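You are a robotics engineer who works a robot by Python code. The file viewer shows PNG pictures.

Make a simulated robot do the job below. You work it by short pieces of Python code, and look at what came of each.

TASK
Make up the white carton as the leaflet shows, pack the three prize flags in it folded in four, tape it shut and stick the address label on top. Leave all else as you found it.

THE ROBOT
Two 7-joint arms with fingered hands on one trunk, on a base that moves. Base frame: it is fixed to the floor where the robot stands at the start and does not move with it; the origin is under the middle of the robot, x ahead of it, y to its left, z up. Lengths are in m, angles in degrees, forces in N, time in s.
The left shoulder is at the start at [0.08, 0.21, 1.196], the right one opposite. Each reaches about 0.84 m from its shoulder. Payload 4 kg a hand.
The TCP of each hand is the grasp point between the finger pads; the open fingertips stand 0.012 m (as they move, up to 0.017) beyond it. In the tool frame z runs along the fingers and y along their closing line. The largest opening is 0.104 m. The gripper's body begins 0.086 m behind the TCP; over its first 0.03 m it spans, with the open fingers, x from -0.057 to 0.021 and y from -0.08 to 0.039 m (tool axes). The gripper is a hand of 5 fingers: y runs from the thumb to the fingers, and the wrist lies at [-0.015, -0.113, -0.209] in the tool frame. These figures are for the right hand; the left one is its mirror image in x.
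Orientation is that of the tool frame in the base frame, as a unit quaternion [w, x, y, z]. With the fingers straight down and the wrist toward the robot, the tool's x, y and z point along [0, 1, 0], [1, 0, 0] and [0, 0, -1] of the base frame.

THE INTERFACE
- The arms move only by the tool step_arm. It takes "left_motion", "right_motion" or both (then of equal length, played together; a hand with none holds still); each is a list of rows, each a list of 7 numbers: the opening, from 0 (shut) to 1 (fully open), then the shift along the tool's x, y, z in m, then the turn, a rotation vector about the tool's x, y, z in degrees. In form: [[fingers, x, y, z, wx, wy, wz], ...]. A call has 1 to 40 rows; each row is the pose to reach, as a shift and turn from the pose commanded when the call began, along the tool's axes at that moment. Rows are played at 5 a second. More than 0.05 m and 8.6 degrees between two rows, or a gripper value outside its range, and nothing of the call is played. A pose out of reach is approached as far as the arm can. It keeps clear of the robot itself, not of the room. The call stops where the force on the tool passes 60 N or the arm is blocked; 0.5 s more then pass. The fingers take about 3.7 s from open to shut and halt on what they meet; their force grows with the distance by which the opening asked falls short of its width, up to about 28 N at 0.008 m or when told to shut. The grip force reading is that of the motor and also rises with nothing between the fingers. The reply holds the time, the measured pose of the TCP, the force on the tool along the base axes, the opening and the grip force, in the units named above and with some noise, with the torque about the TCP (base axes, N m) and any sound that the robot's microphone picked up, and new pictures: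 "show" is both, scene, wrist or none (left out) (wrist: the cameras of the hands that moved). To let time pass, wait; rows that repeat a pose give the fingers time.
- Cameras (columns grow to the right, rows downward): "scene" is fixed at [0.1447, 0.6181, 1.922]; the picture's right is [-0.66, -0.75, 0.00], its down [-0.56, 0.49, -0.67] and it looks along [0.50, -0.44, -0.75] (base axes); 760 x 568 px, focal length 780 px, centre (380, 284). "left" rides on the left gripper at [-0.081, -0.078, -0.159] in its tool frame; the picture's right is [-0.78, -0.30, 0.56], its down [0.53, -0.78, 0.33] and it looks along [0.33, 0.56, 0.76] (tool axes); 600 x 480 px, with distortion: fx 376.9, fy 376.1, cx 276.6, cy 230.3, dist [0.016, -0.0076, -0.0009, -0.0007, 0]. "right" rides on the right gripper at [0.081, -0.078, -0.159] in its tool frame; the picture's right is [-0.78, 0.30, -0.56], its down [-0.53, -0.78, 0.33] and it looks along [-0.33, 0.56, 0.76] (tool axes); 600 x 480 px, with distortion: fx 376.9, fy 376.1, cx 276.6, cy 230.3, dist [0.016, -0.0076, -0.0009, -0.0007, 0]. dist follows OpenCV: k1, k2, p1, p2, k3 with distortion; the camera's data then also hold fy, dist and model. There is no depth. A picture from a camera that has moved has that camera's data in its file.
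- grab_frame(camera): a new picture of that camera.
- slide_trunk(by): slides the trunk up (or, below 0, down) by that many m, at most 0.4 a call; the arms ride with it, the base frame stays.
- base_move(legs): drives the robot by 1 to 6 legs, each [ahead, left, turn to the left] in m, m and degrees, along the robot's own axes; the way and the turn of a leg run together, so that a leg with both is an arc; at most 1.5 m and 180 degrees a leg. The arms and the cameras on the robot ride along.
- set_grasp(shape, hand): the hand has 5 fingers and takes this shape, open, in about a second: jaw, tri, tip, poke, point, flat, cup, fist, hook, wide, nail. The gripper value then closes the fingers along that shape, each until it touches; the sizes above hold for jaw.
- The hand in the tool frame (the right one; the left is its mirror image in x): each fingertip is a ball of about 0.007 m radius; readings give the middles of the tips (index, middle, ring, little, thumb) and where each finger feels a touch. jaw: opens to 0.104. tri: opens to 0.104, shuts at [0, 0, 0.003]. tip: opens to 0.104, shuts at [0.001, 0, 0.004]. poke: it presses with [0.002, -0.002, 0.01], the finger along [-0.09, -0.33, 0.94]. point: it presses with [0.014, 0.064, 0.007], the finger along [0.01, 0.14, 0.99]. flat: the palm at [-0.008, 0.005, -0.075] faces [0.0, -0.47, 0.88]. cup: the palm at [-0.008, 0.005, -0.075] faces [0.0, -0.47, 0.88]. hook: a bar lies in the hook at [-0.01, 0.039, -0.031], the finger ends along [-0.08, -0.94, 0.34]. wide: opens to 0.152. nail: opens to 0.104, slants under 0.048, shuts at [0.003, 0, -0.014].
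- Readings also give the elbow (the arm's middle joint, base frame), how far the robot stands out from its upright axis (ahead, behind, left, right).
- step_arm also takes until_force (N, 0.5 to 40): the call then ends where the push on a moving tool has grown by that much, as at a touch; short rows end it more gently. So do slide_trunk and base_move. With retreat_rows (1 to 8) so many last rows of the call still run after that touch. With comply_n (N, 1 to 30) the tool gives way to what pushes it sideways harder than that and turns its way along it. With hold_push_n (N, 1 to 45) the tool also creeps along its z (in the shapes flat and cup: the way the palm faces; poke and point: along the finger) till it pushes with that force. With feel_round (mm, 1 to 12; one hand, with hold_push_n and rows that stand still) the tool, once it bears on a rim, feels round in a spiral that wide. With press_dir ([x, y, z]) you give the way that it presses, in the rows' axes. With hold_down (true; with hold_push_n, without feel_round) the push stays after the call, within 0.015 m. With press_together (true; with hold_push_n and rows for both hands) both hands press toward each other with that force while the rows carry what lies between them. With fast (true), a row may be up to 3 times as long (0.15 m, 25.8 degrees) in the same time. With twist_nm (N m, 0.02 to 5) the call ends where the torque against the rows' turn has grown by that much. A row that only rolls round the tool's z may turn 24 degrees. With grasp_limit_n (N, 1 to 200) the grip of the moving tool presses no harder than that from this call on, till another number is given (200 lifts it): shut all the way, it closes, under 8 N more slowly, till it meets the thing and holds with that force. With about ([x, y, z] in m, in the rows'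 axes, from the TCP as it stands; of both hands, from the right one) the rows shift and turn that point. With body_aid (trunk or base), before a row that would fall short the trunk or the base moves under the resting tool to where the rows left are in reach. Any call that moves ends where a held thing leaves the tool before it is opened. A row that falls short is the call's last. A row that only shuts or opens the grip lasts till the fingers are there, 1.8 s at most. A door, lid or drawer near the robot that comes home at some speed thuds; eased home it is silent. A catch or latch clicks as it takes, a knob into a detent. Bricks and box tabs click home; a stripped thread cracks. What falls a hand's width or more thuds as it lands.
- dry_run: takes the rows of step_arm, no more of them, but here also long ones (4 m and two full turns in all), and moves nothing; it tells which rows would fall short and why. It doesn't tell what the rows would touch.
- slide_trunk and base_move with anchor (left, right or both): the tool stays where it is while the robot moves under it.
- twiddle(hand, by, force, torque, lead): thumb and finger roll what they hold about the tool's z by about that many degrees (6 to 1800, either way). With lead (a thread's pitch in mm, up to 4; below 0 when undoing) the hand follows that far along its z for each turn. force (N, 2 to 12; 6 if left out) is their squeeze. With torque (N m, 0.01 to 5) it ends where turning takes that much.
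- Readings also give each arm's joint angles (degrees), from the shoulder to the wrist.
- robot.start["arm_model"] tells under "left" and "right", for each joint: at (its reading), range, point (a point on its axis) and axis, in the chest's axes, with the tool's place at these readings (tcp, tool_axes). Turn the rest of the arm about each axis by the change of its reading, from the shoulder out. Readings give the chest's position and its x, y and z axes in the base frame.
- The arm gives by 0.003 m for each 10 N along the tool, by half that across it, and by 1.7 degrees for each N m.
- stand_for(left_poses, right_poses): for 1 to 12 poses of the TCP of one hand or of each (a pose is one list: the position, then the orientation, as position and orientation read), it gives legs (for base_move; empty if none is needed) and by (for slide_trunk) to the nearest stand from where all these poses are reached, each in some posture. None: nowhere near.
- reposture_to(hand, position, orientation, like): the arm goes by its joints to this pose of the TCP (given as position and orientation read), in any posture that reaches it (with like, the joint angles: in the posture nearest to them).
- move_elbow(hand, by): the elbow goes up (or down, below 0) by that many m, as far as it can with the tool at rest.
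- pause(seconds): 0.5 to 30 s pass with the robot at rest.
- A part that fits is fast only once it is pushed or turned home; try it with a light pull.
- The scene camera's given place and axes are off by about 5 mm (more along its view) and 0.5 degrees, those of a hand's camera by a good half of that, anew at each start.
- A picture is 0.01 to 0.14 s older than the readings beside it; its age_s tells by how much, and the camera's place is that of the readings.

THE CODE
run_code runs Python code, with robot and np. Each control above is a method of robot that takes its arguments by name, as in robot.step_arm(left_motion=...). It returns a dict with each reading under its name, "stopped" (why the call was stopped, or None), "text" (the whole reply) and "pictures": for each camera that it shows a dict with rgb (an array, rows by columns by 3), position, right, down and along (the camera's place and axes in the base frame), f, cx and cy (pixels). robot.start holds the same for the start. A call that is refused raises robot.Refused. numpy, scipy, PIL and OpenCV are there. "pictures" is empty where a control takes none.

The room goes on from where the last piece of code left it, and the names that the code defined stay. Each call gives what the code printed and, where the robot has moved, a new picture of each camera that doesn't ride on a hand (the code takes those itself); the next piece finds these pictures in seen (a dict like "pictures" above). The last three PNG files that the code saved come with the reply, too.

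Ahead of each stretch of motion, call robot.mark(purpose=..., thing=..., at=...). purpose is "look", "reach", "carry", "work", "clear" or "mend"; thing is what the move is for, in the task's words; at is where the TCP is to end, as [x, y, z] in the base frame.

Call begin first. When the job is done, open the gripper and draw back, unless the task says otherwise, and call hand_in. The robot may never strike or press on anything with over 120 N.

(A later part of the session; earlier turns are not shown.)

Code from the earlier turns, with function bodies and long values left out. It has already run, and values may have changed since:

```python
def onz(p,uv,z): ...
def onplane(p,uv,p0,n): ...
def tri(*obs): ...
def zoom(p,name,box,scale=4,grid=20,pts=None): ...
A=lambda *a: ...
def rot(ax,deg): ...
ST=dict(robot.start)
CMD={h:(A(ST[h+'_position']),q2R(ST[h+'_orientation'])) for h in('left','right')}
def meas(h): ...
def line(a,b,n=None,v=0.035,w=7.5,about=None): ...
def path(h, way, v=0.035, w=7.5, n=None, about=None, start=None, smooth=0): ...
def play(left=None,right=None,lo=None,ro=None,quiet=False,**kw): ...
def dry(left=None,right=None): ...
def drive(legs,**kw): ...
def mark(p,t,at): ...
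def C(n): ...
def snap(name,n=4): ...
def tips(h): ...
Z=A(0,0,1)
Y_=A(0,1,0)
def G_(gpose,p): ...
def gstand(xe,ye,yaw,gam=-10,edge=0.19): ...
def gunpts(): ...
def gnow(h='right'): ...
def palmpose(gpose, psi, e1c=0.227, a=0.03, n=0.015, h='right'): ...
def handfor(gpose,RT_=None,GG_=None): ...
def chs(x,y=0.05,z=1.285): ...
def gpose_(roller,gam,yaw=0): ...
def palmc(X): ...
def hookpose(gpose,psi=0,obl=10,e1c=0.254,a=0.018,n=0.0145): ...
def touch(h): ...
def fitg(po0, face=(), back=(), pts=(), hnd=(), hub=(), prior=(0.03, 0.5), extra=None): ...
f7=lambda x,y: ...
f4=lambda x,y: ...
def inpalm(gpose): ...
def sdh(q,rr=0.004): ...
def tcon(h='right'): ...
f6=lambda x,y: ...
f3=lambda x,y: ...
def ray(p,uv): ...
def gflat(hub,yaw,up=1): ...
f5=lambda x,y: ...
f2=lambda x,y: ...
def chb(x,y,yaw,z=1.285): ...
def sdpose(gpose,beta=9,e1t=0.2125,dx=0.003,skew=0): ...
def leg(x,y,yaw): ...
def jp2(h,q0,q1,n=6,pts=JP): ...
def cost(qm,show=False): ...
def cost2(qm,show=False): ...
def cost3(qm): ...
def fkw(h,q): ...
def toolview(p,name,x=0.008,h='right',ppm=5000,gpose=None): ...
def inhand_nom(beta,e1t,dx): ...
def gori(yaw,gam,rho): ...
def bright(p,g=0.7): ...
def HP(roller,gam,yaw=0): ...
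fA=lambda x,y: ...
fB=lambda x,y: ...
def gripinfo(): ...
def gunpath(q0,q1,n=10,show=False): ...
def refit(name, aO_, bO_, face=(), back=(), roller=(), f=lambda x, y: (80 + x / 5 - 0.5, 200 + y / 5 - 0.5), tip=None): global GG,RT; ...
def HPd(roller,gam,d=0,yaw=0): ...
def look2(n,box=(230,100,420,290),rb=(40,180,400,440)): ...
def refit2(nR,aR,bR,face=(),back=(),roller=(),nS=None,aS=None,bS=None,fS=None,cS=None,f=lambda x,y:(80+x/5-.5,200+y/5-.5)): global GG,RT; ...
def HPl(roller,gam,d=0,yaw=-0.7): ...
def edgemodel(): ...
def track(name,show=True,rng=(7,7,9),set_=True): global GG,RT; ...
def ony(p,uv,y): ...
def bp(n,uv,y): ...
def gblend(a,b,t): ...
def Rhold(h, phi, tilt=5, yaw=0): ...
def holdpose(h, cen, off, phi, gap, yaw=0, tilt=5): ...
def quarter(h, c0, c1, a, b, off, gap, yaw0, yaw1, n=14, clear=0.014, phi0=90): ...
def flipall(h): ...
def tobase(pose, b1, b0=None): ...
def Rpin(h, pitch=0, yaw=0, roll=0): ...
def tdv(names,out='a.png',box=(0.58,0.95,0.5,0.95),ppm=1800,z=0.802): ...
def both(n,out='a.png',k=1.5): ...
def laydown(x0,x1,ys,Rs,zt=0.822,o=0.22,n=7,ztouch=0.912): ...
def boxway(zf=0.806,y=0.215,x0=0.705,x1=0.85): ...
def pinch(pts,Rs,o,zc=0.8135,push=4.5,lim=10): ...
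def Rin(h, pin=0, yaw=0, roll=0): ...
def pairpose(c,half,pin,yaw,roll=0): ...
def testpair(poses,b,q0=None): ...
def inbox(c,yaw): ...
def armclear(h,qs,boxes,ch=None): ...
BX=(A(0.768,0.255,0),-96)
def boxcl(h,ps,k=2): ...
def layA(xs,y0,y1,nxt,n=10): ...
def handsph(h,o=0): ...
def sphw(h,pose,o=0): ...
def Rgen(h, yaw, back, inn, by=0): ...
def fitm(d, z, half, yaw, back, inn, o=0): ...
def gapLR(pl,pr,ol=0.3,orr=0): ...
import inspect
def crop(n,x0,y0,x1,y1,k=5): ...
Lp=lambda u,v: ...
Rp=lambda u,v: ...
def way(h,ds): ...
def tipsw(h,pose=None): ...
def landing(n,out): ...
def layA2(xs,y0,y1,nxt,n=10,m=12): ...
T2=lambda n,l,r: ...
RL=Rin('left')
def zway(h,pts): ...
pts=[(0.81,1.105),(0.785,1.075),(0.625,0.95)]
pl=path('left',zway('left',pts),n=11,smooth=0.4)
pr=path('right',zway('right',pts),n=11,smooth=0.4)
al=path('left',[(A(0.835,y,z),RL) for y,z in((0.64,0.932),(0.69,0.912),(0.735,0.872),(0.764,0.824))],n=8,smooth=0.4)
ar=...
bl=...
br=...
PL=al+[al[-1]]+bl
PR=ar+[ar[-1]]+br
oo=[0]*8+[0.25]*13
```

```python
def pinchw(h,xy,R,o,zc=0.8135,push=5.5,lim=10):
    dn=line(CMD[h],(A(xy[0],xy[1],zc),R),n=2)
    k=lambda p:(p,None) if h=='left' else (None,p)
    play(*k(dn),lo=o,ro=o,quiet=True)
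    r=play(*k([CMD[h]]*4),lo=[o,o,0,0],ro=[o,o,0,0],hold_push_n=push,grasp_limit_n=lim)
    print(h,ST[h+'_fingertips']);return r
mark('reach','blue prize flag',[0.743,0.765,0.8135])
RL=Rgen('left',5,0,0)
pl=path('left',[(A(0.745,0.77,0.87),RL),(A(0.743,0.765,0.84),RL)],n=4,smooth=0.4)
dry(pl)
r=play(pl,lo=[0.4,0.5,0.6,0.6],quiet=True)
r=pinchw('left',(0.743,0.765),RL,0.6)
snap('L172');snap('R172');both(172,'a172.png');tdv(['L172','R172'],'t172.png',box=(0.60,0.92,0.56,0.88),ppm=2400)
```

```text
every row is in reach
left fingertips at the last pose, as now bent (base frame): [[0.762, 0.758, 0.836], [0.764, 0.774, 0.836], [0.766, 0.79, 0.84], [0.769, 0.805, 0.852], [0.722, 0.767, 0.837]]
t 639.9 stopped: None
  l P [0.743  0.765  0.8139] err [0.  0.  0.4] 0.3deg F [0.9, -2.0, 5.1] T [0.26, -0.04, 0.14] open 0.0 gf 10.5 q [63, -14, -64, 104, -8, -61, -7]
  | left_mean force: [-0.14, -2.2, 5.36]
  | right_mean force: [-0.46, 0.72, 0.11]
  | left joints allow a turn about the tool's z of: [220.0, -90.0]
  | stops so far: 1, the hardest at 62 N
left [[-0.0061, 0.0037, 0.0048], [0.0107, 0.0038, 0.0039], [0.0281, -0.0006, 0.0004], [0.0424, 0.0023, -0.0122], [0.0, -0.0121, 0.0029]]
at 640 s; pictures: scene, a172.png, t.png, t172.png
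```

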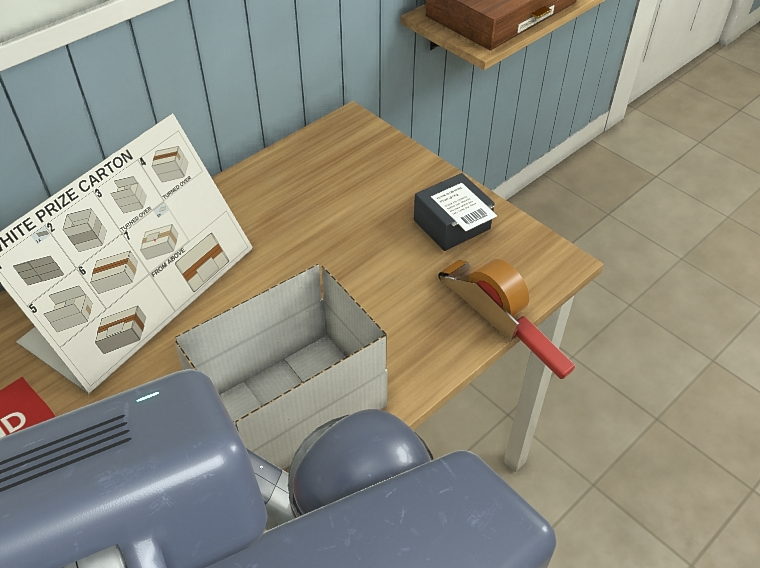

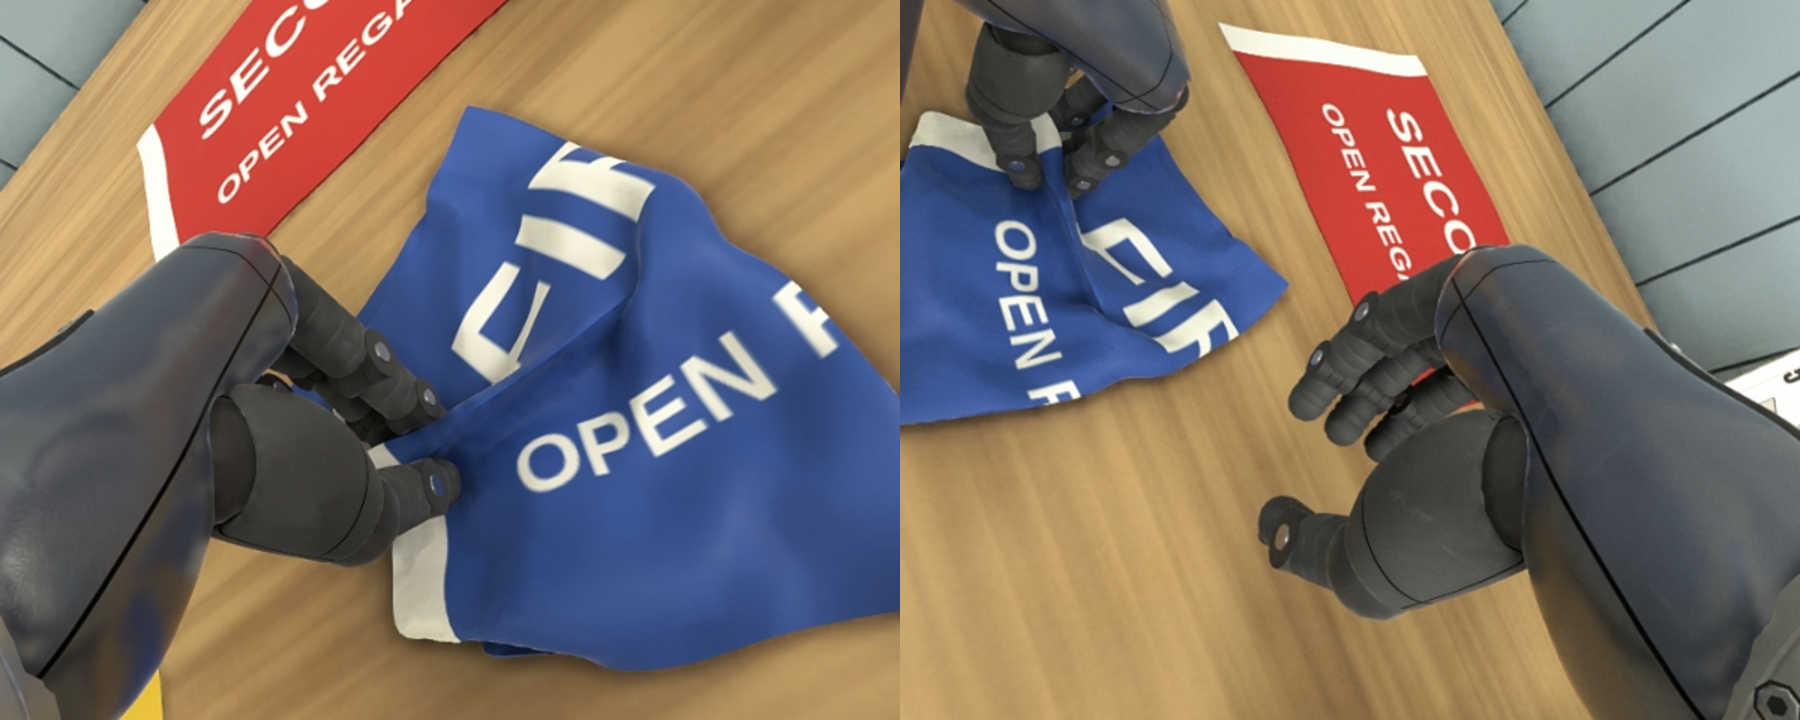

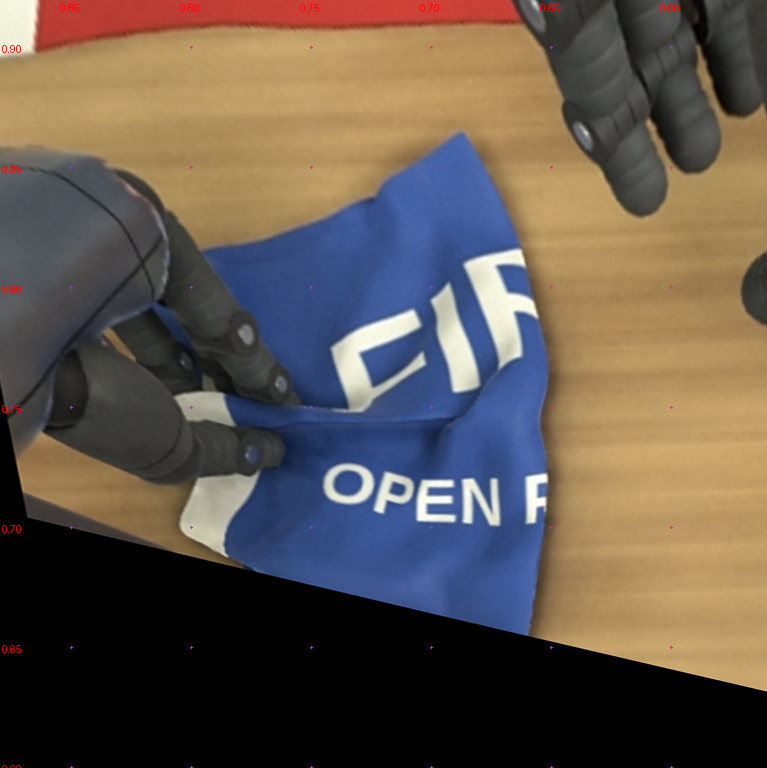

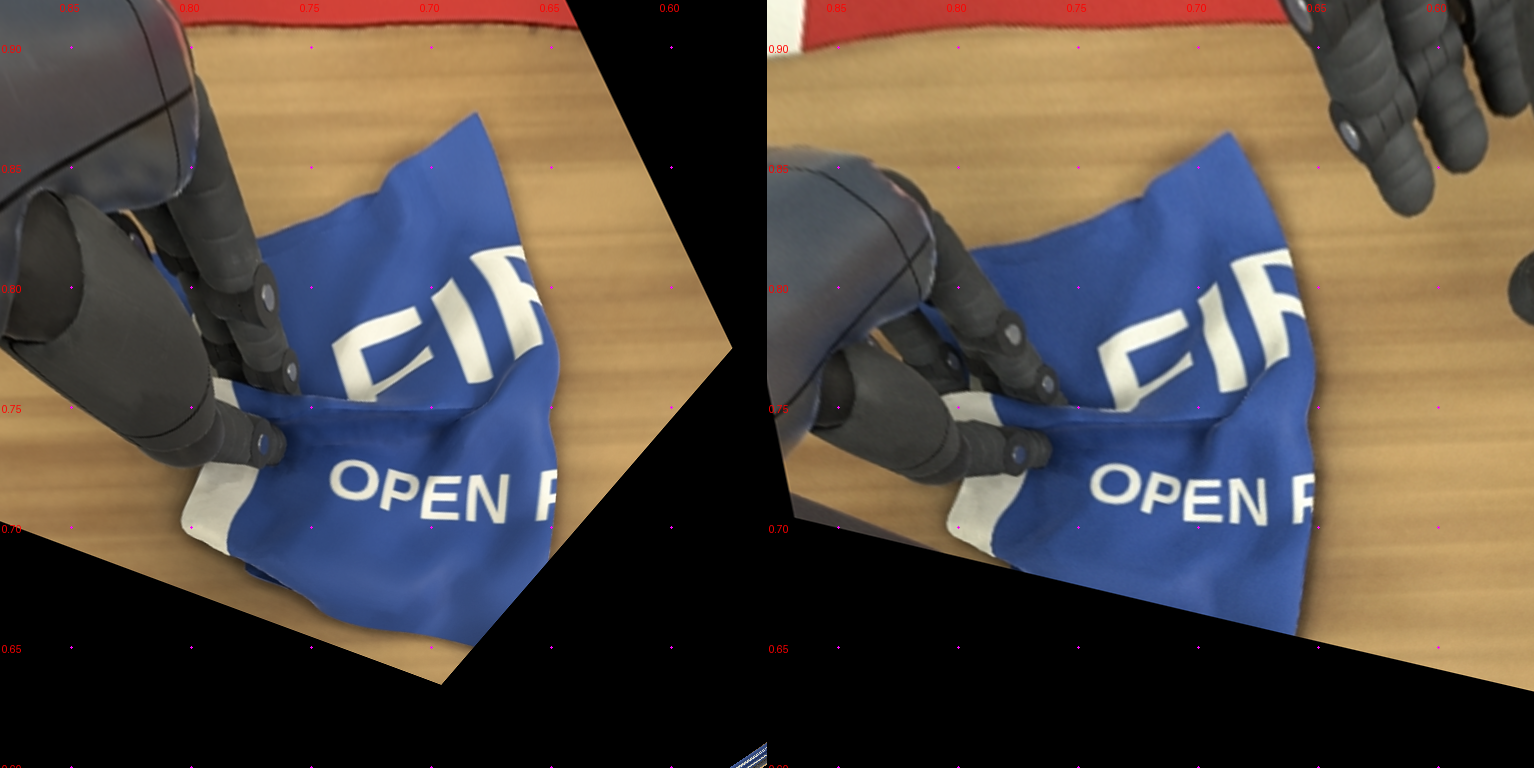

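```python
mark('reach','blue prize flag',[0.747,0.668,0.8135])
RR=Rgen('right',35,0,0);RL2=Rgen('left',40,0,0)
pl=path('left',[(A(0.743,0.766,0.819),RL2)],n=6)
pr=path('right',[(A(0.747,0.635,0.885),Rgen('right',38,0,0)),(A(0.747,0.668,0.84),RR)],n=6,smooth=0.4)
print([gapLR(a,b,0,0.4) for a,b in zip(pl,pr)],gapLR(pl[-1],(A(0.747,0.668,0.8135),RR),0,0.4));dry(pl,pr)
r=play(pl,pr,lo=0,ro=0.4,quiet=True)
r=pinchw('right',(0.747,0.668),RR,0.4,push=5)
snap('L173');snap('R173');both(173,'a173.png')
```

```text
[np.float64(0.083), np.float64(0.069), np.float64(0.055), np.float64(0.043), np.float64(0.031), np.float64(0.021)] 0.021
every row is in reach
left fingertips at the last pose, as now bent (base frame): [[0.742, 0.759, 0.812], [0.753, 0.772, 0.813], [0.761, 0.788, 0.815], [0.772, 0.798, 0.828], [0.733, 0.774, 0.814]]
right fingertips at the last pose, as now bent (base frame): [[0.76, 0.684, 0.834], [0.77, 0.67, 0.834], [0.779, 0.657, 0.837], [0.79, 0.645, 0.85], [0.73, 0.655, 0.835]]
t 645.6 stopped: None
  r P [0.7464 0.6681 0.8134] err [-0.6  0.1 -0.1] 0.5deg F [-0.5, 2.8, 6.3] T [-0.33, 0.21, 0.02] open 0.0 gf 9.7 q [10, 13, -51, 90, 7, -62, 6]
  | left_mean force: [0.57, -2.55, 0.07]
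  | right_mean force: [0.31, 0.93, 5.05]
  | right joints allow a turn about the tool's z of: [100.0, -170.0]
  | stops so far: 1, the hardest at 62 N
right [[0.0054, 0.0062, 0.0042], [-0.0106, 0.0041, 0.004], [-0.0266, -0.0001, 0.0001], [-0.0428, 0.002, -0.0125], [0.0002, -0.0076, 0.0041]]
at 646 s; pictures: scene, a173.png
```

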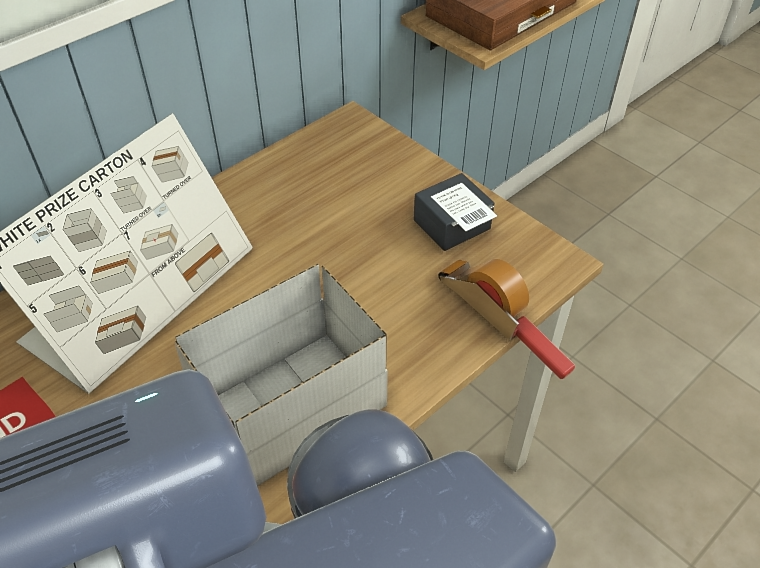

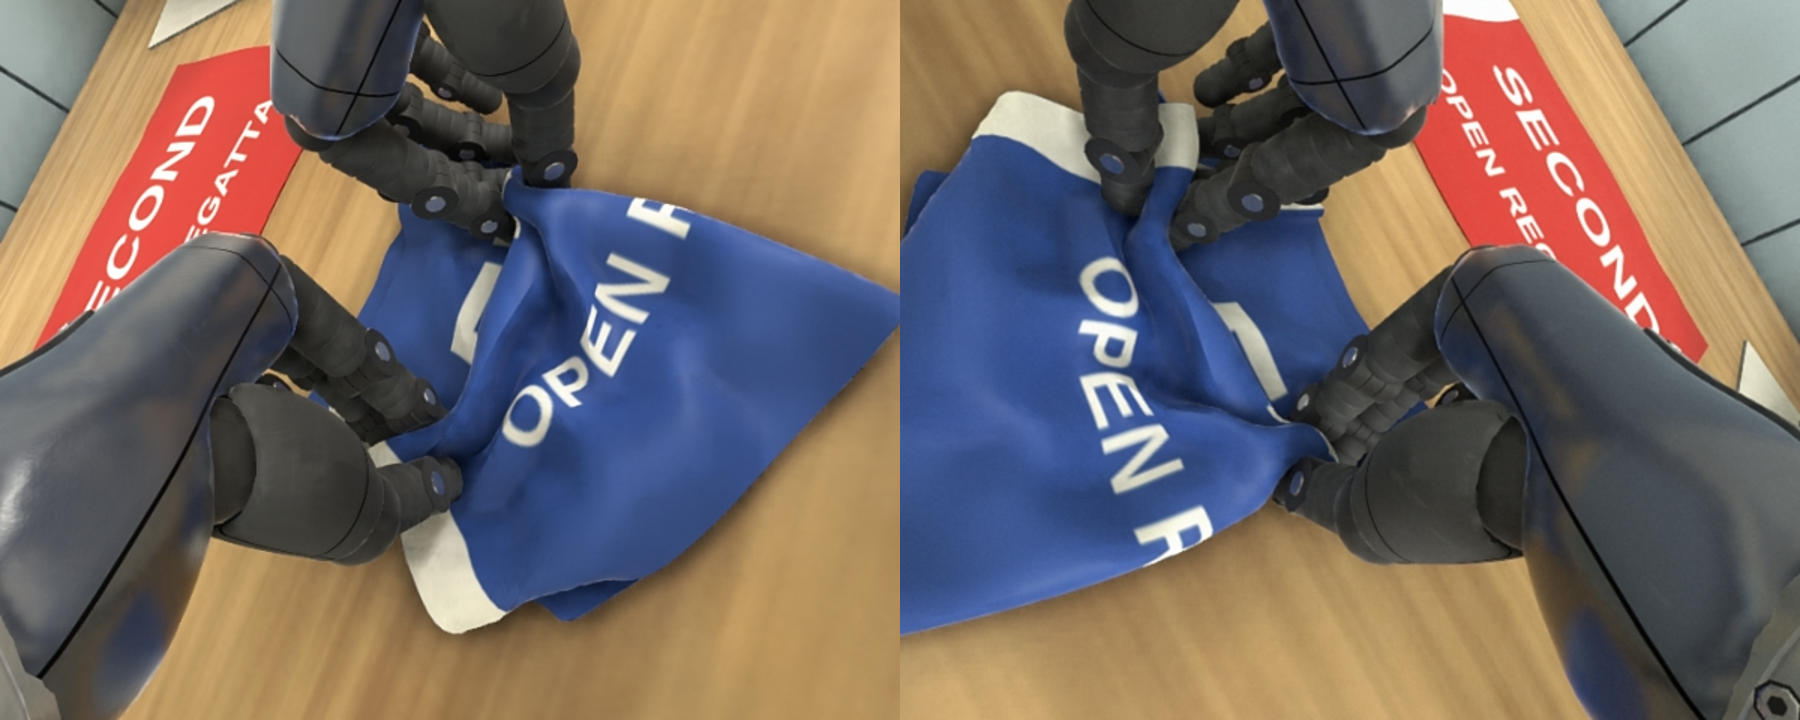

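```python
mark('work','blue prize flag',[0.745,0.717,0.88])
pl=path('left',[(A(0.744,0.769,0.878),RL2)],n=4);pr=path('right',[(A(0.746,0.665,0.878),Rgen('right',40,0,0))],n=4)
r=play(pl,pr,lo=0,ro=0)
snap('L174');snap('R174');both(174,'a174.png');tdv(['L174','R174'],'t174.png',box=(0.62,0.92,0.58,0.85),ppm=2600)
```

```text
t 646.8 stopped: None
  l P [0.7427 0.7683 0.8766] err [-1.3 -0.7 -1.4] 0.2deg F [0.8, -5.5, 0.8] T [0.33, 0.18, 0.02] open 0.0 gf 10.2 q [56, 9, -58, 108, 28, -81, -32]
  r P [0.7455 0.6656 0.8765] err [-0.5  0.6 -1.5] 0.2deg F [-0.7, 3.2, -1.0] T [-0.02, -0.09, -0.2] open 0.0 gf 9.5 q [10, 19, -49, 98, 13, -73, 2]
  | left joints allow a turn about the tool's z of: [190.0, -100.0]
  | right joints allow a turn about the tool's z of: [90.0, -180.0]
  | stops so far: 1, the hardest at 62 N
at 647 s; pictures: scene, a174.png, t.png, t174.png
```

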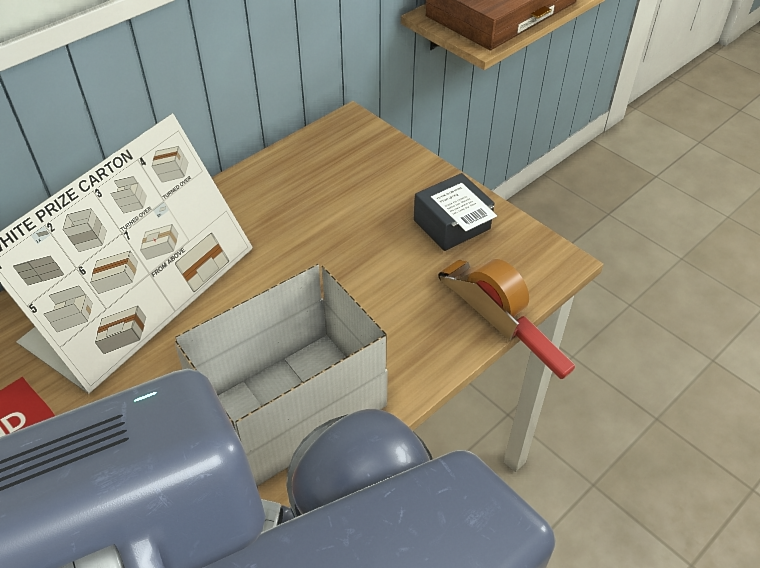

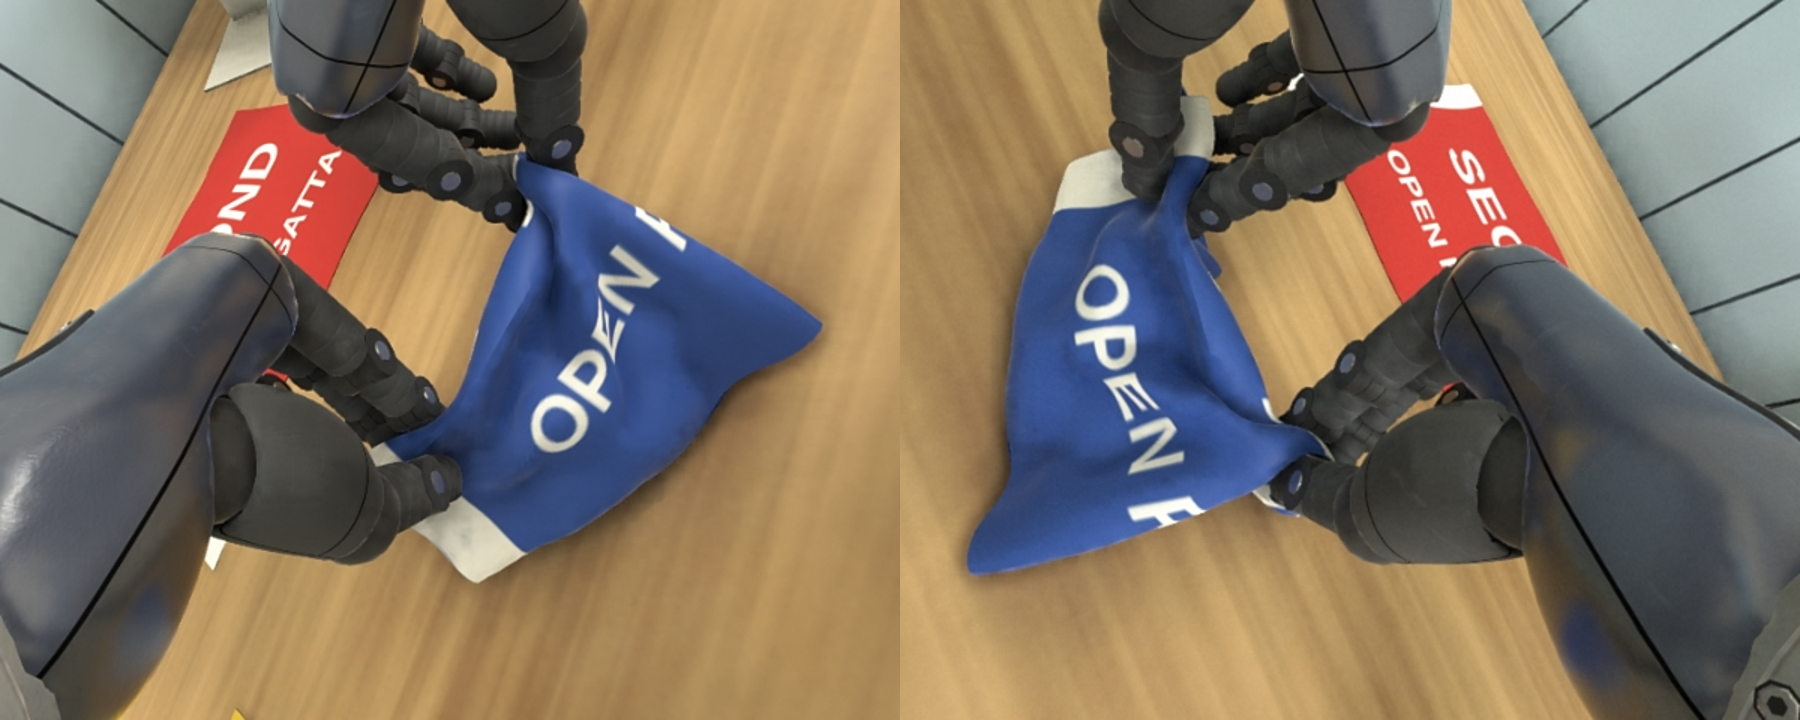

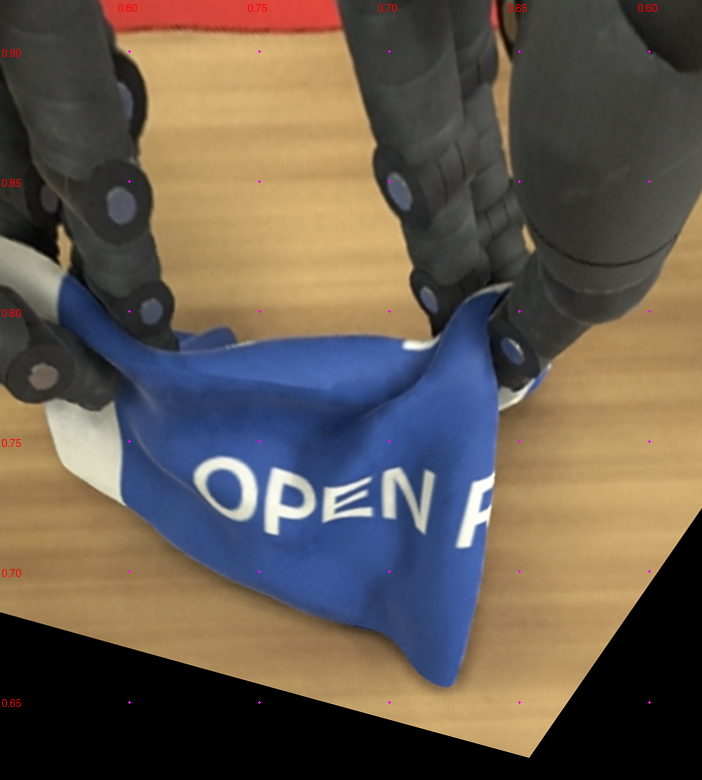

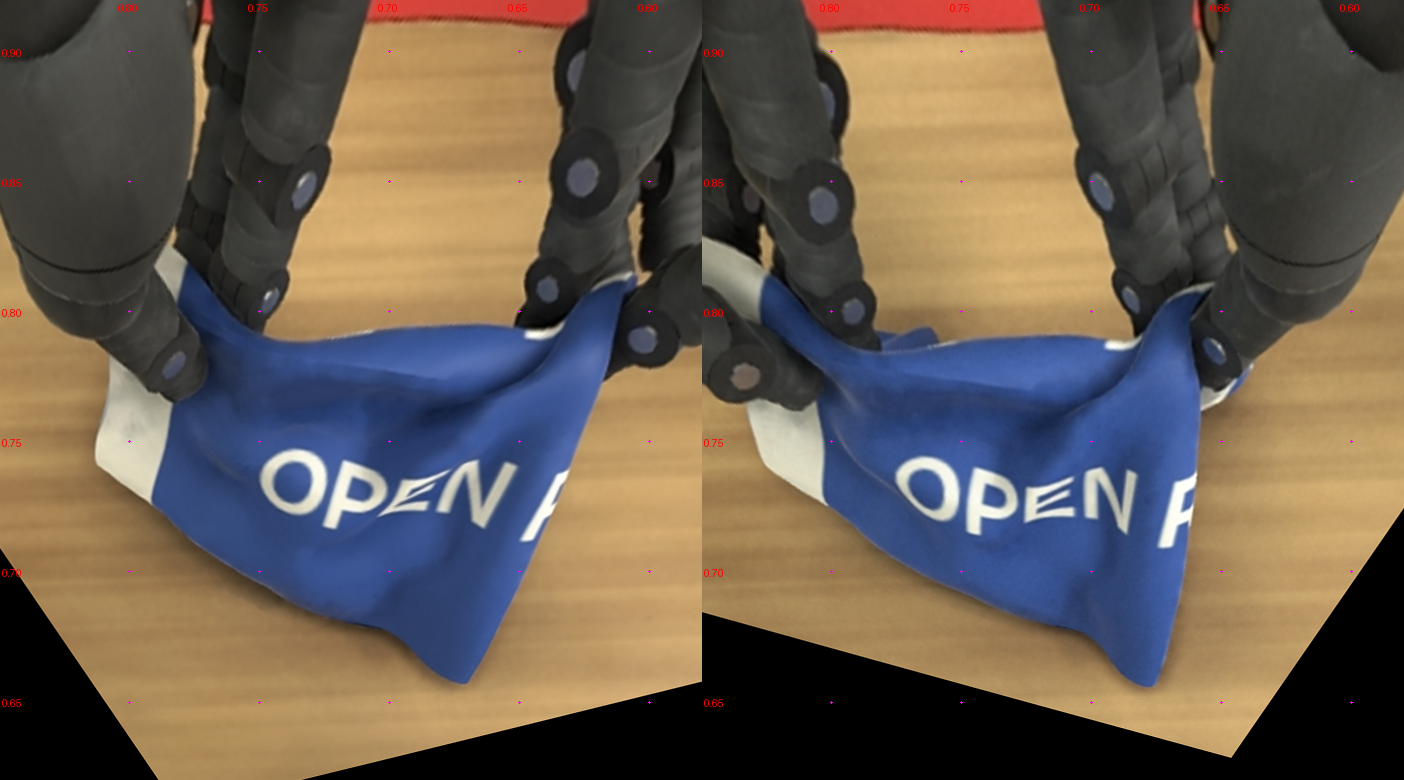

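```python
mark('carry','blue prize flag',[0.73,0.26,1.125])
HALF=0.0508
def pairG(c,back,inn=0,by=0,half=HALF,yaw=40):
    return {h:(A(c)+rot(Z,by)@A(0,-s*half,0),Rgen(h,yaw,back,inn,by)) for h,s in(('right',1),('left',-1))}
w=[pairG((0.745,0.717,0.96),0),pairG((0.752,0.69,1.125),15)]
pl=path('left',[x['left'] for x in w],n=8,smooth=0.5);pr=path('right',[x['right'] for x in w],n=8,smooth=0.5)
dry(pl,pr)
r=play(pl,pr,lo=0,ro=0)
snap('L175');snap('R175');both(175,'a175.png')
for d,z,b in ((-0.03,1.05,25),(-0.04,0.98,28),(-0.05,0.94,30),(-0.06,0.91,30),(-0.05,0.90,25),(-0.03,0.875,15),(0,0.86,10),(0.02,0.845,5),(0.03,0.835,0),(0.03,0.83,5),(0.04,0.83,0),(0.04,0.83,-5)):
    print(d,z,b,[np.round(x,3) for x in fitm(d,z,HALF,40,b,0)],[np.round(x,3) for x in fitm(d,z,HALF,40,b,5)])
```

```text
every row is in reach
left fingertips at the last pose, as now bent (base frame): [[0.751, 0.734, 1.118], [0.761, 0.748, 1.116], [0.769, 0.763, 1.117], [0.783, 0.773, 1.126], [0.742, 0.748, 1.122]]
right fingertips at the last pose, as now bent (base frame): [[0.751, 0.649, 1.118], [0.761, 0.634, 1.117], [0.769, 0.619, 1.119], [0.783, 0.608, 1.127], [0.744, 0.635, 1.121]]
t 649.0 stopped: None
  l P [0.7515 0.7408 1.1234] err [-0.5  0.  -1.6] 0.3deg F [1.7, -5.6, 1.4] T [0.54, 0.2, 0.02] open 0.0 gf 9.7 q [34, 71, -48, 100, 76, -105, 17]
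  r P [0.7517 0.6396 1.1231] err [-0.3  0.4 -1.9] 0.2deg F [1.3, 3.0, -0.5] T [-0.4, 0.27, -0.06] open 0.0 gf 9.8 q [5, 66, -37, 94, 56, -111, 23]
  | left joints allow a turn about the tool's z of: [110.0, -100.0]
  | right joints allow a turn about the tool's z of: [100.0, -110.0]
  | stops so far: 1, the hardest at 62 N
-0.03 1.05 25 [array([-0.1, -0.1, -0.1]), array([-0.1, -0.1, -0.1]), np.float64(0.023)] [array([-0.1, -0.1, -0.1]), array([-0.1, -0.1, -0.1]), np.float64(0.002)]
-0.04 0.98 28 [array([-0.1, -0.1, -0.1]), array([-0.032, -0.056, -0.039]), np.float64(0.023)] [array([-0.1, -0.1, -0.1]), array([-0.032, -0.067, -0.039]), np.float64(0.002)]
-0.05 0.94 30 [array([-0.1, -0.1, -0.1]), array([-0.019, -0.042, -0.039]), np.float64(0.023)] [array([-0.1, -0.1, -0.1]), array([-0.019, -0.042, -0.039]), np.float64(0.002)]
-0.06 0.91 30 [array([-0.016, -0.105, -0.039]), array([-0.009, -0.052, -0.02 ]), np.float64(0.023)] [array([-0.017, -0.105, -0.04 ]), array([-0.009, -0.052, -0.033]), np.float64(0.002)]
-0.05 0.9 25 [array([-0.022, -0.079, -0.039]), array([-0.016, -0.046, -0.016]), np.float64(0.023)] [array([-0.022, -0.081, -0.039]), array([-0.016, -0.046, -0.028]), np.float64(0.002)]
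-0.03 0.875 15 [array([-0.032, -0.049, -0.039]), array([-0.026, -0.036,  0.   ]), np.float64(0.023)] [array([-0.032, -0.051, -0.04 ]), array([-0.026, -0.036, -0.013]), np.float64(0.004)]
0 0.86 10 [array([-0.056, -0.017, -0.039]), array([-0.043, -0.012,  0.007]), np.float64(0.023)] [array([-0.058, -0.018, -0.04 ]), array([-0.046, -0.012, -0.009]), np.float64(0.005)]
0.02 0.845 5 [array([-0.067, -0.001, -0.039]), array([-0.042,  0.002,  0.014]), np.float64(0.023)] [array([-0.067, -0.001, -0.04 ]), array([-0.046,  0.002, -0.002]), np.float64(0.007)]
0.03 0.835 0 [array([-0.066,  0.004, -0.036]), array([0.019, 0.005, 0.02 ]), np.float64(0.023)] [array([-0.067,  0.004, -0.04 ]), array([0.02 , 0.005, 0.004]), np.float64(0.008)]
0.03 0.83 5 [array([-0.072,  0.012, -0.036]), array([0.002, 0.012, 0.02 ]), np.float64(0.023)] [array([-0.072,  0.012, -0.04 ]), array([0.003, 0.012, 0.004]), np.float64(0.007)]
0.04 0.83 0 [array([-0.075,  0.014, -0.035]), array([0.011, 0.015, 0.027]), np.float64(0.023)] [array([-0.075,  0.014, -0.04 ]), array([0.011, 0.015, 0.005]), np.float64(0.008)]
0.04 0.83 -5 [array([-0.069,  0.009, -0.035]), array([0.025, 0.009, 0.039]), np.float64(0.023)] [array([-0.069,  0.009, -0.041]), array([0.025, 0.009, 0.011]), np.float64(0.009)]
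at 649 s; pictures: scene, a175.png
```

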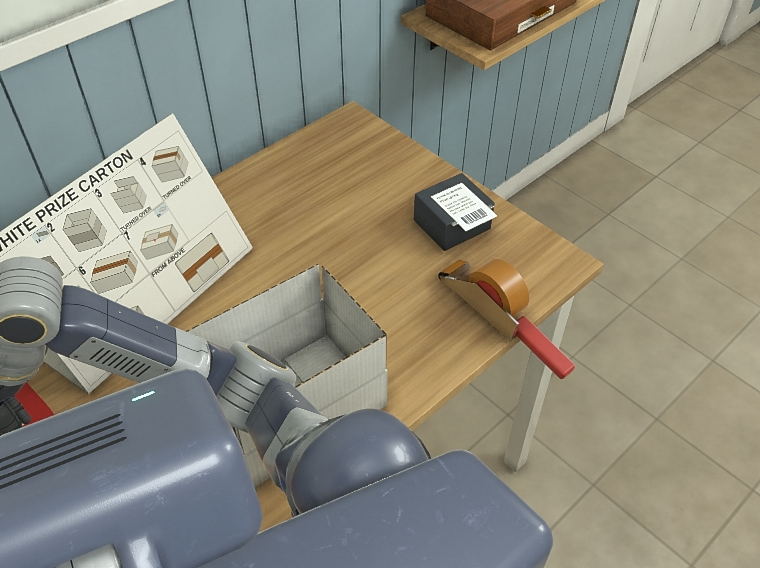

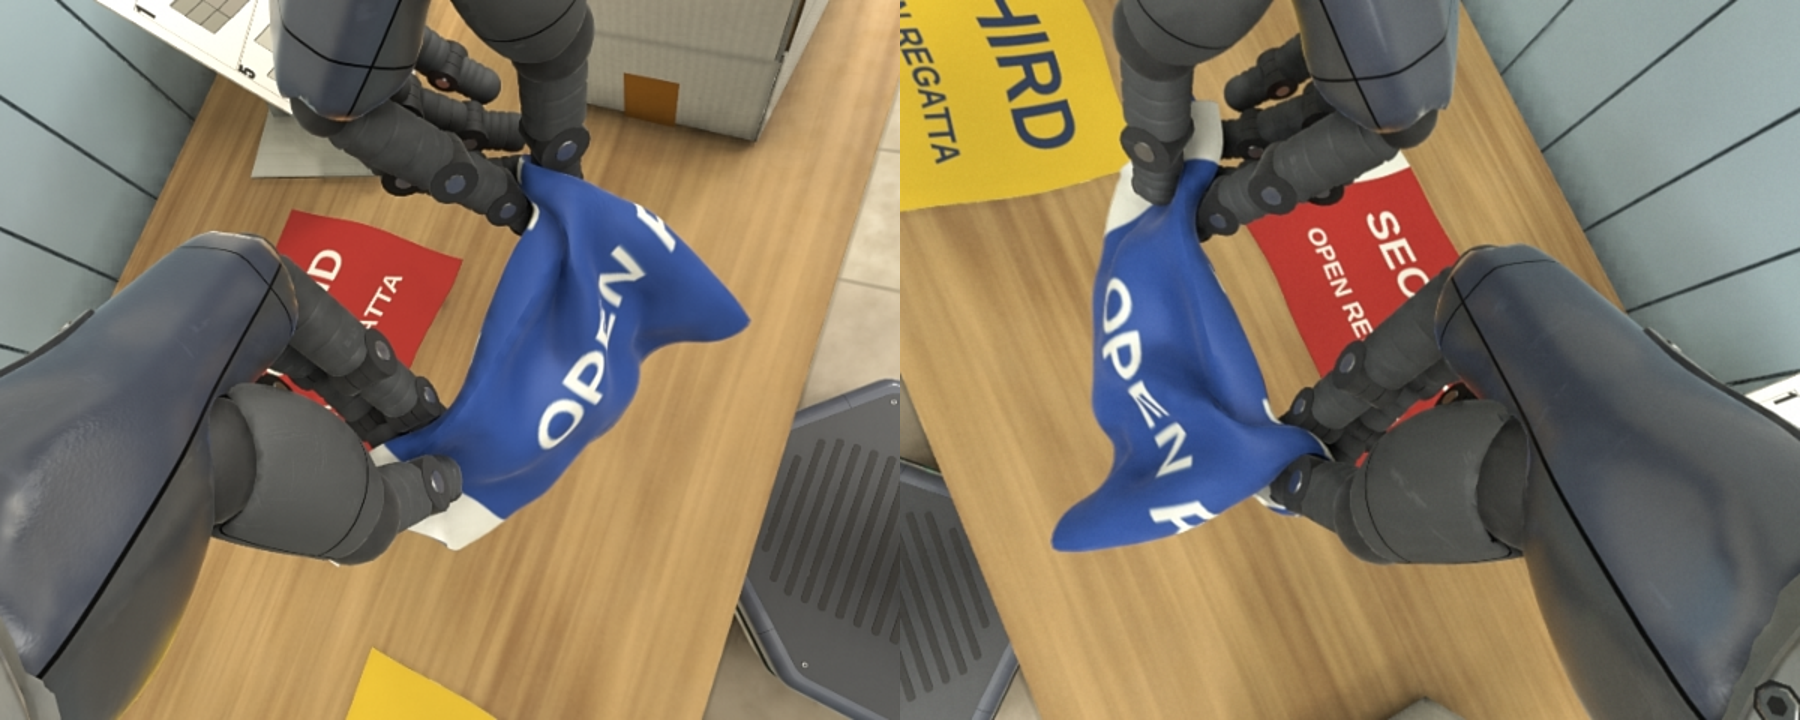

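```python
mark('carry','blue prize flag',[0.73,0.26,1.125])
L=leg(0.30,0.245,-6);print(L)
r=drive([L])
for s in('sc','L','R'): snap(s+'176')
both(176,'a176.png')
print(meas('left')[0],meas('right')[0])
zoom(C('sc176'),'s176.png',(130,200,450,500),4,0)
```

```text
[0.011903215965953746, -0.3838785503778379, -6.0]
t 652.2 stopped: None
  l P [0.752  0.3097 1.1231] err [0. 0. 0.] 0.0deg F [1.9, -5.9, 1.2] T [0.67, 0.13, 0.09] open 0.0 gf 9.9 q [34, 71, -48, 100, 76, -105, 17]
  r P [0.741  0.2095 1.1233] err [0. 0. 0.] 0.0deg F [0.0, 3.4, 0.4] T [-0.22, 0.13, -0.06] open 0.0 gf 9.8 q [5, 66, -37, 94, 56, -111, 23]
  | stops so far: 1, the hardest at 62 N
[0.3027, 0.2477, -6.1] [0.3032, 0.2468, 1.2492]
[0.752  0.3097 1.1231] [0.741  0.2095 1.1233]
at 652 s; pictures: scene, a176.png, s176.png
```

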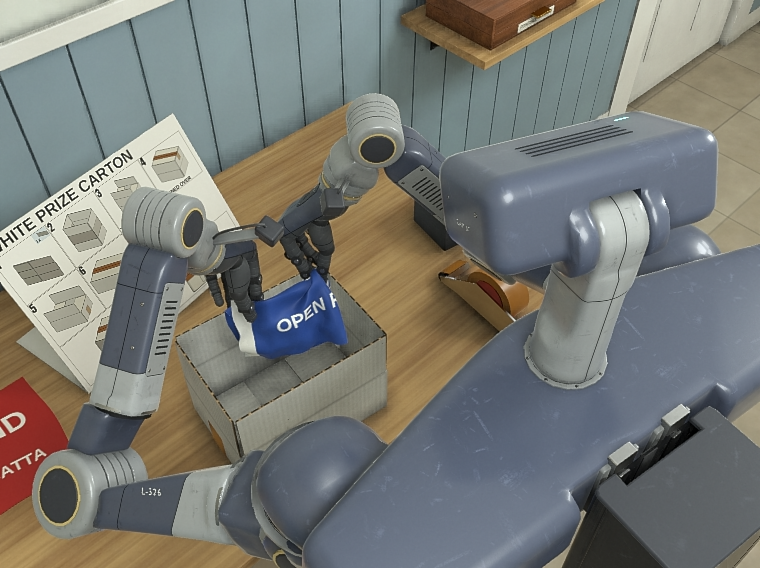

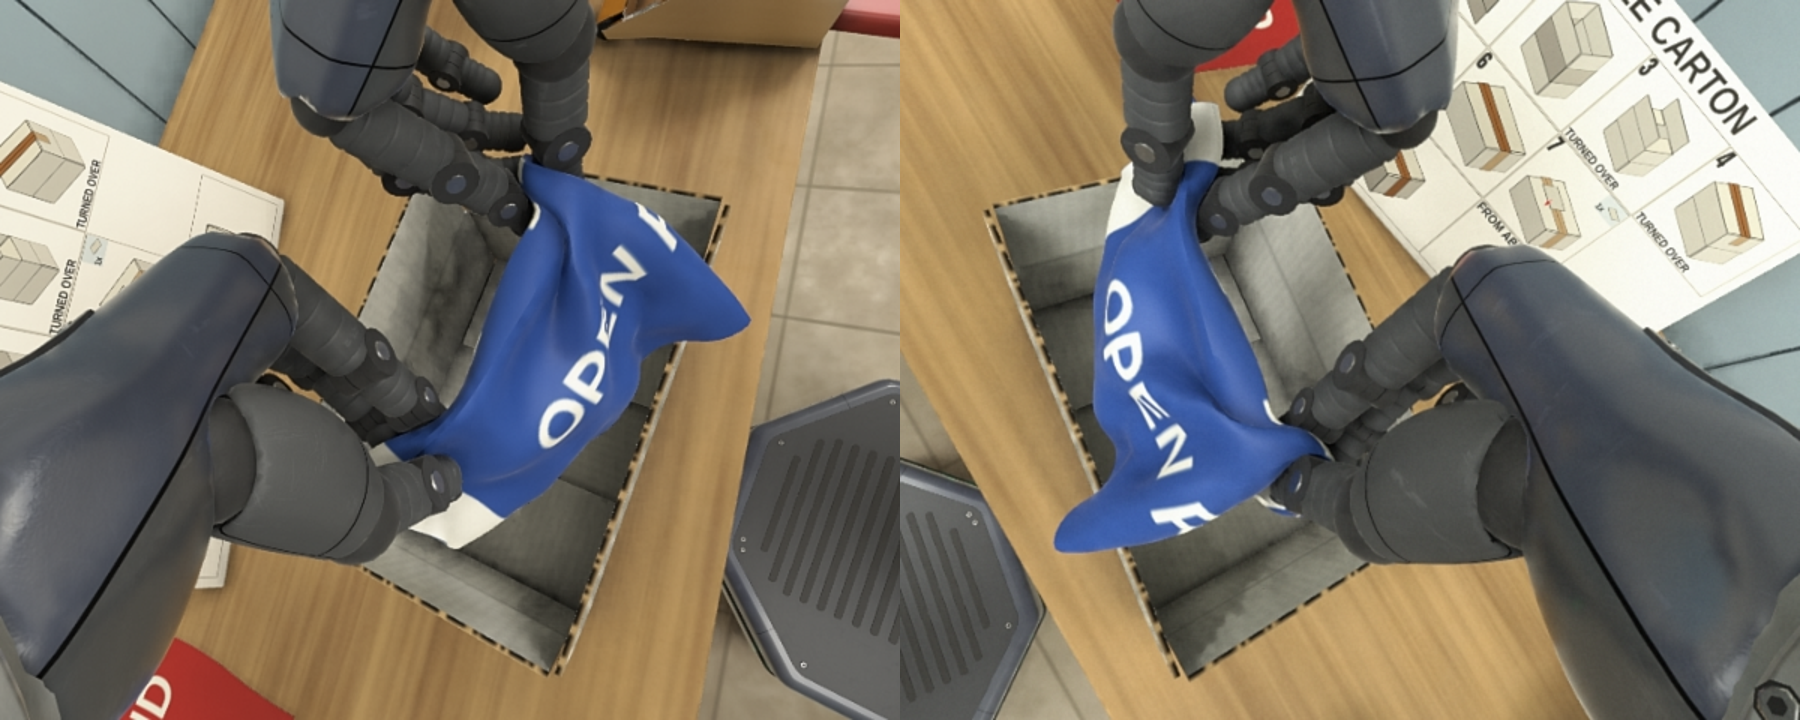

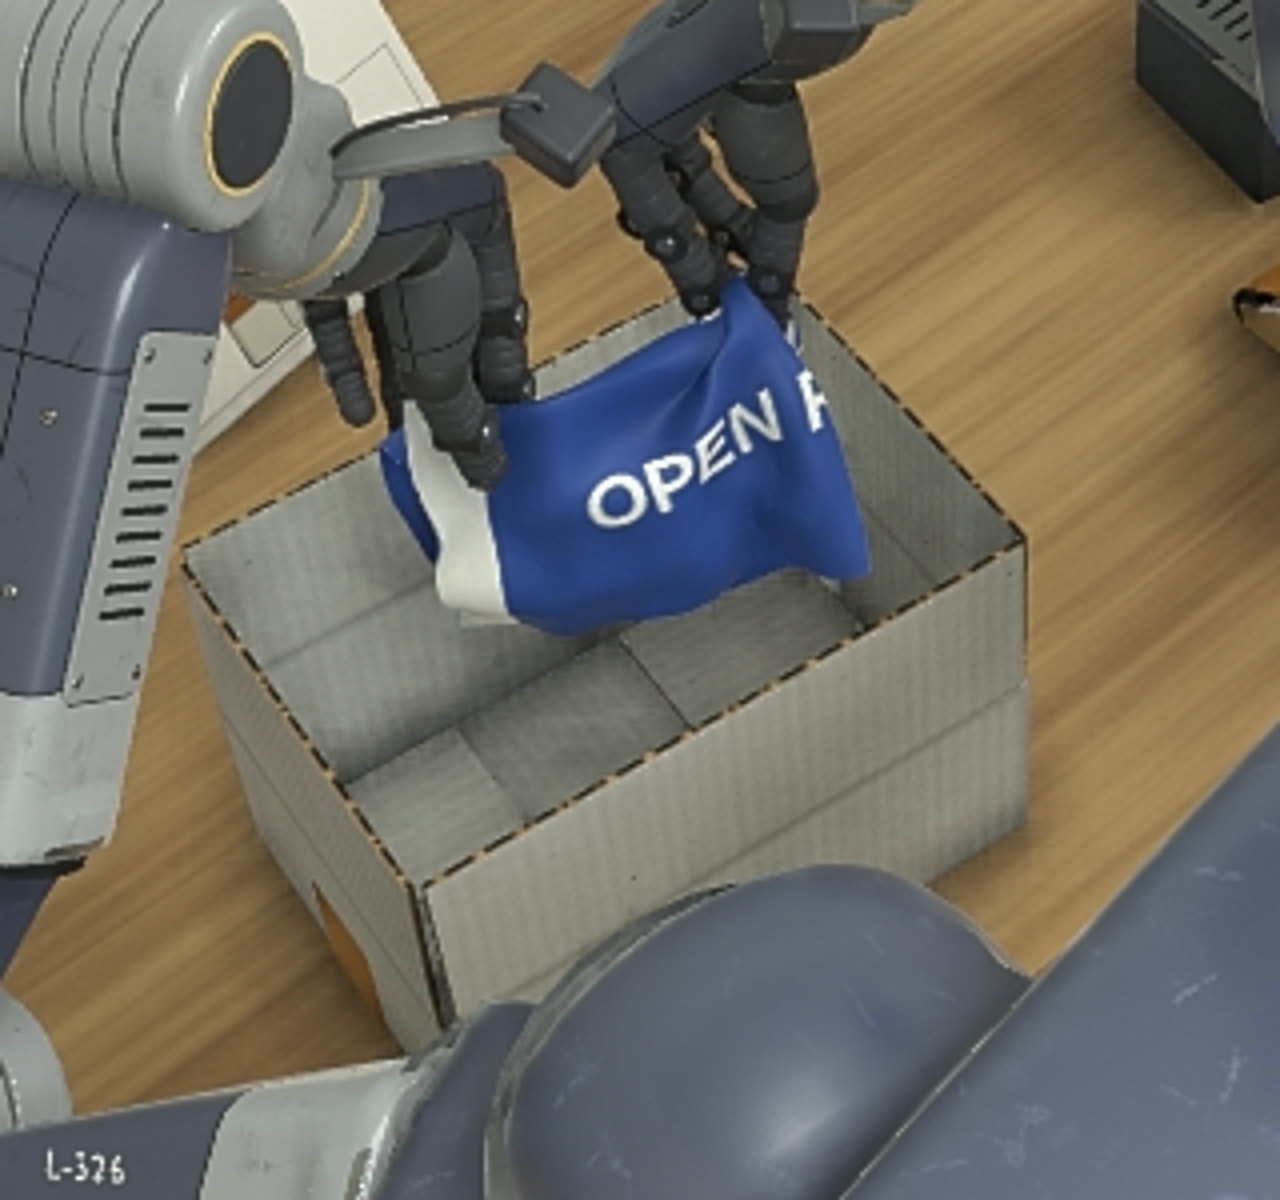

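```python
S=lambda u,v:(130+u/4-0.5,200+v/4-0.5)
for uv in ((185,555),(420,890),(1025,540)): print(onz(C('sc176'),S(*uv),0.993))
for uv in ((555,675),(725,200)): print('L',onz(C('L176'),(uv[0]/1.5,uv[1]/1.5),0.993))
for uv in ((988,205),(1187,678)): print('R',onz(C('R176'),((uv[0]-900)/1.5,uv[1]/1.5),0.993))
print(tri((C('L176'),(749/1.5,322/1.5)),(C('R176'),((1056-900)/1.5,545/1.5)),(C('sc176'),S(866,572))))
print(tri((C('L176'),(455/1.5,549/1.5)),(C('sc176'),S(445,603))))
print(BX)
```

```text
[0.8763 0.3783 0.993 ]
[0.6987 0.394  0.993 ]
[0.6757 0.1377 0.993 ]
L [0.6998 0.3931 0.993 ]
L [0.6785 0.136  0.993 ]
R [0.7001 0.395  0.993 ]
R [0.679  0.1373 0.993 ]
(array([0.6611, 0.2248, 1.0636]), [0.0005, 0.0007, 0.0005])
(array([0.7441, 0.3429, 1.0668]), [0.0019, 0.0019])
(array([0.768, 0.255, 0.   ]), -96)
at 652 s; pictures: none, as the robot has not moved
```

```python
BC=A(0.777,0.2575,0);BY=-4.7;BX=(BC.copy(),-94.7)
def inbox(d,z,back,inn,half=HALF,e=0): return pairG(BC+rot(Z,BY)@A(d,e,z),back,inn,BY,half)
seq=[(-0.003,1.07,12,0),(-0.003,0.99,12,0),(-0.04,0.925,24,1),(-0.047,0.89,22,2),(-0.012,0.862,12,3),(0.02,0.84,5,3)]
for s in seq: print(s,[np.round(x,3) for x in fitm(s[0],s[1],0.05,40,s[2],s[3])])
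out=[(0.016,0.842,5,3),(0.008,0.88,6,2),(0.0,0.95,10,0),(-0.01,1.06,12,0)]
for s in out: print(s,[np.round(x,3) for x in fitm(s[0],s[1],0.052,40,s[2],s[3],0.22)])
w=[inbox(*s,half=0.05) for s in seq]
pl=path('left',[x['left'] for x in w],n=16,smooth=0.5);pr=path('right',[x['right'] for x in w],n=16,smooth=0.5)
print([gapLR(a,b,0,0) for a,b in zip(pl,pr)]);dry(pl,pr)
```

```text
(-0.003, 1.07, 12, 0) [array([-0.1, -0.1, -0.1]), array([-0.1, -0.1, -0.1]), np.float64(0.021)]
(-0.003, 0.99, 12, 0) [array([-0.1, -0.1, -0.1]), array([-0.069, -0.051, -0.041]), np.float64(0.021)]
(-0.04, 0.925, 24, 1) [array([-0.1, -0.1, -0.1]), array([-0.025, -0.037, -0.037]), np.float64(0.019)]
(-0.047, 0.89, 22, 2) [array([-0.025, -0.076, -0.04 ]), array([-0.016, -0.046, -0.017]), np.float64(0.017)]
(-0.012, 0.862, 12, 3) [array([-0.049, -0.028, -0.04 ]), array([-0.038, -0.021, -0.005]), np.float64(0.014)]
(0.02, 0.84, 5, 3) [array([-0.067, -0.001, -0.041]), array([-0.003,  0.002,  0.006]), np.float64(0.013)]
(0.016, 0.842, 5, 3) [array([-0.058, -0.002, -0.042]), array([-0.038, -0.002,  0.007]), np.float64(0.017)]
(0.008, 0.88, 6, 2) [array([-0.059, -0.019, -0.046]), array([-0.048, -0.009, -0.006]), np.float64(0.02)]
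(0.0, 0.95, 10, 0) [array([-0.1, -0.1, -0.1]), array([-0.053, -0.015, -0.045]), np.float64(0.023)]
(-0.01, 1.06, 12, 0) [array([-0.1, -0.1, -0.1]), array([-0.1, -0.1, -0.1]), np.float64(0.023)]
[np.float64(0.022), np.float64(0.022), np.float64(0.021), np.float64(0.021), np.float64(0.021), np.float64(0.021), np.float64(0.021), np.float64(0.021), np.float64(0.02), np.float64(0.019), np.float64(0.018), np.float64(0.016), np.float64(0.015), np.float64(0.014), np.float64(0.013), np.float64(0.013)]
every row is in reach
left fingertips at the last pose, as now bent (base frame): [[0.8, 0.298, 0.834], [0.811, 0.311, 0.835], [0.82, 0.326, 0.838], [0.833, 0.334, 0.851], [0.792, 0.313, 0.838]]
right fingertips at the last pose, as now bent (base frame): [[0.793, 0.216, 0.835], [0.802, 0.2, 0.836], [0.808, 0.185, 0.84], [0.82, 0.173, 0.851], [0.786, 0.203, 0.837]]
at 652 s; pictures: scene
```

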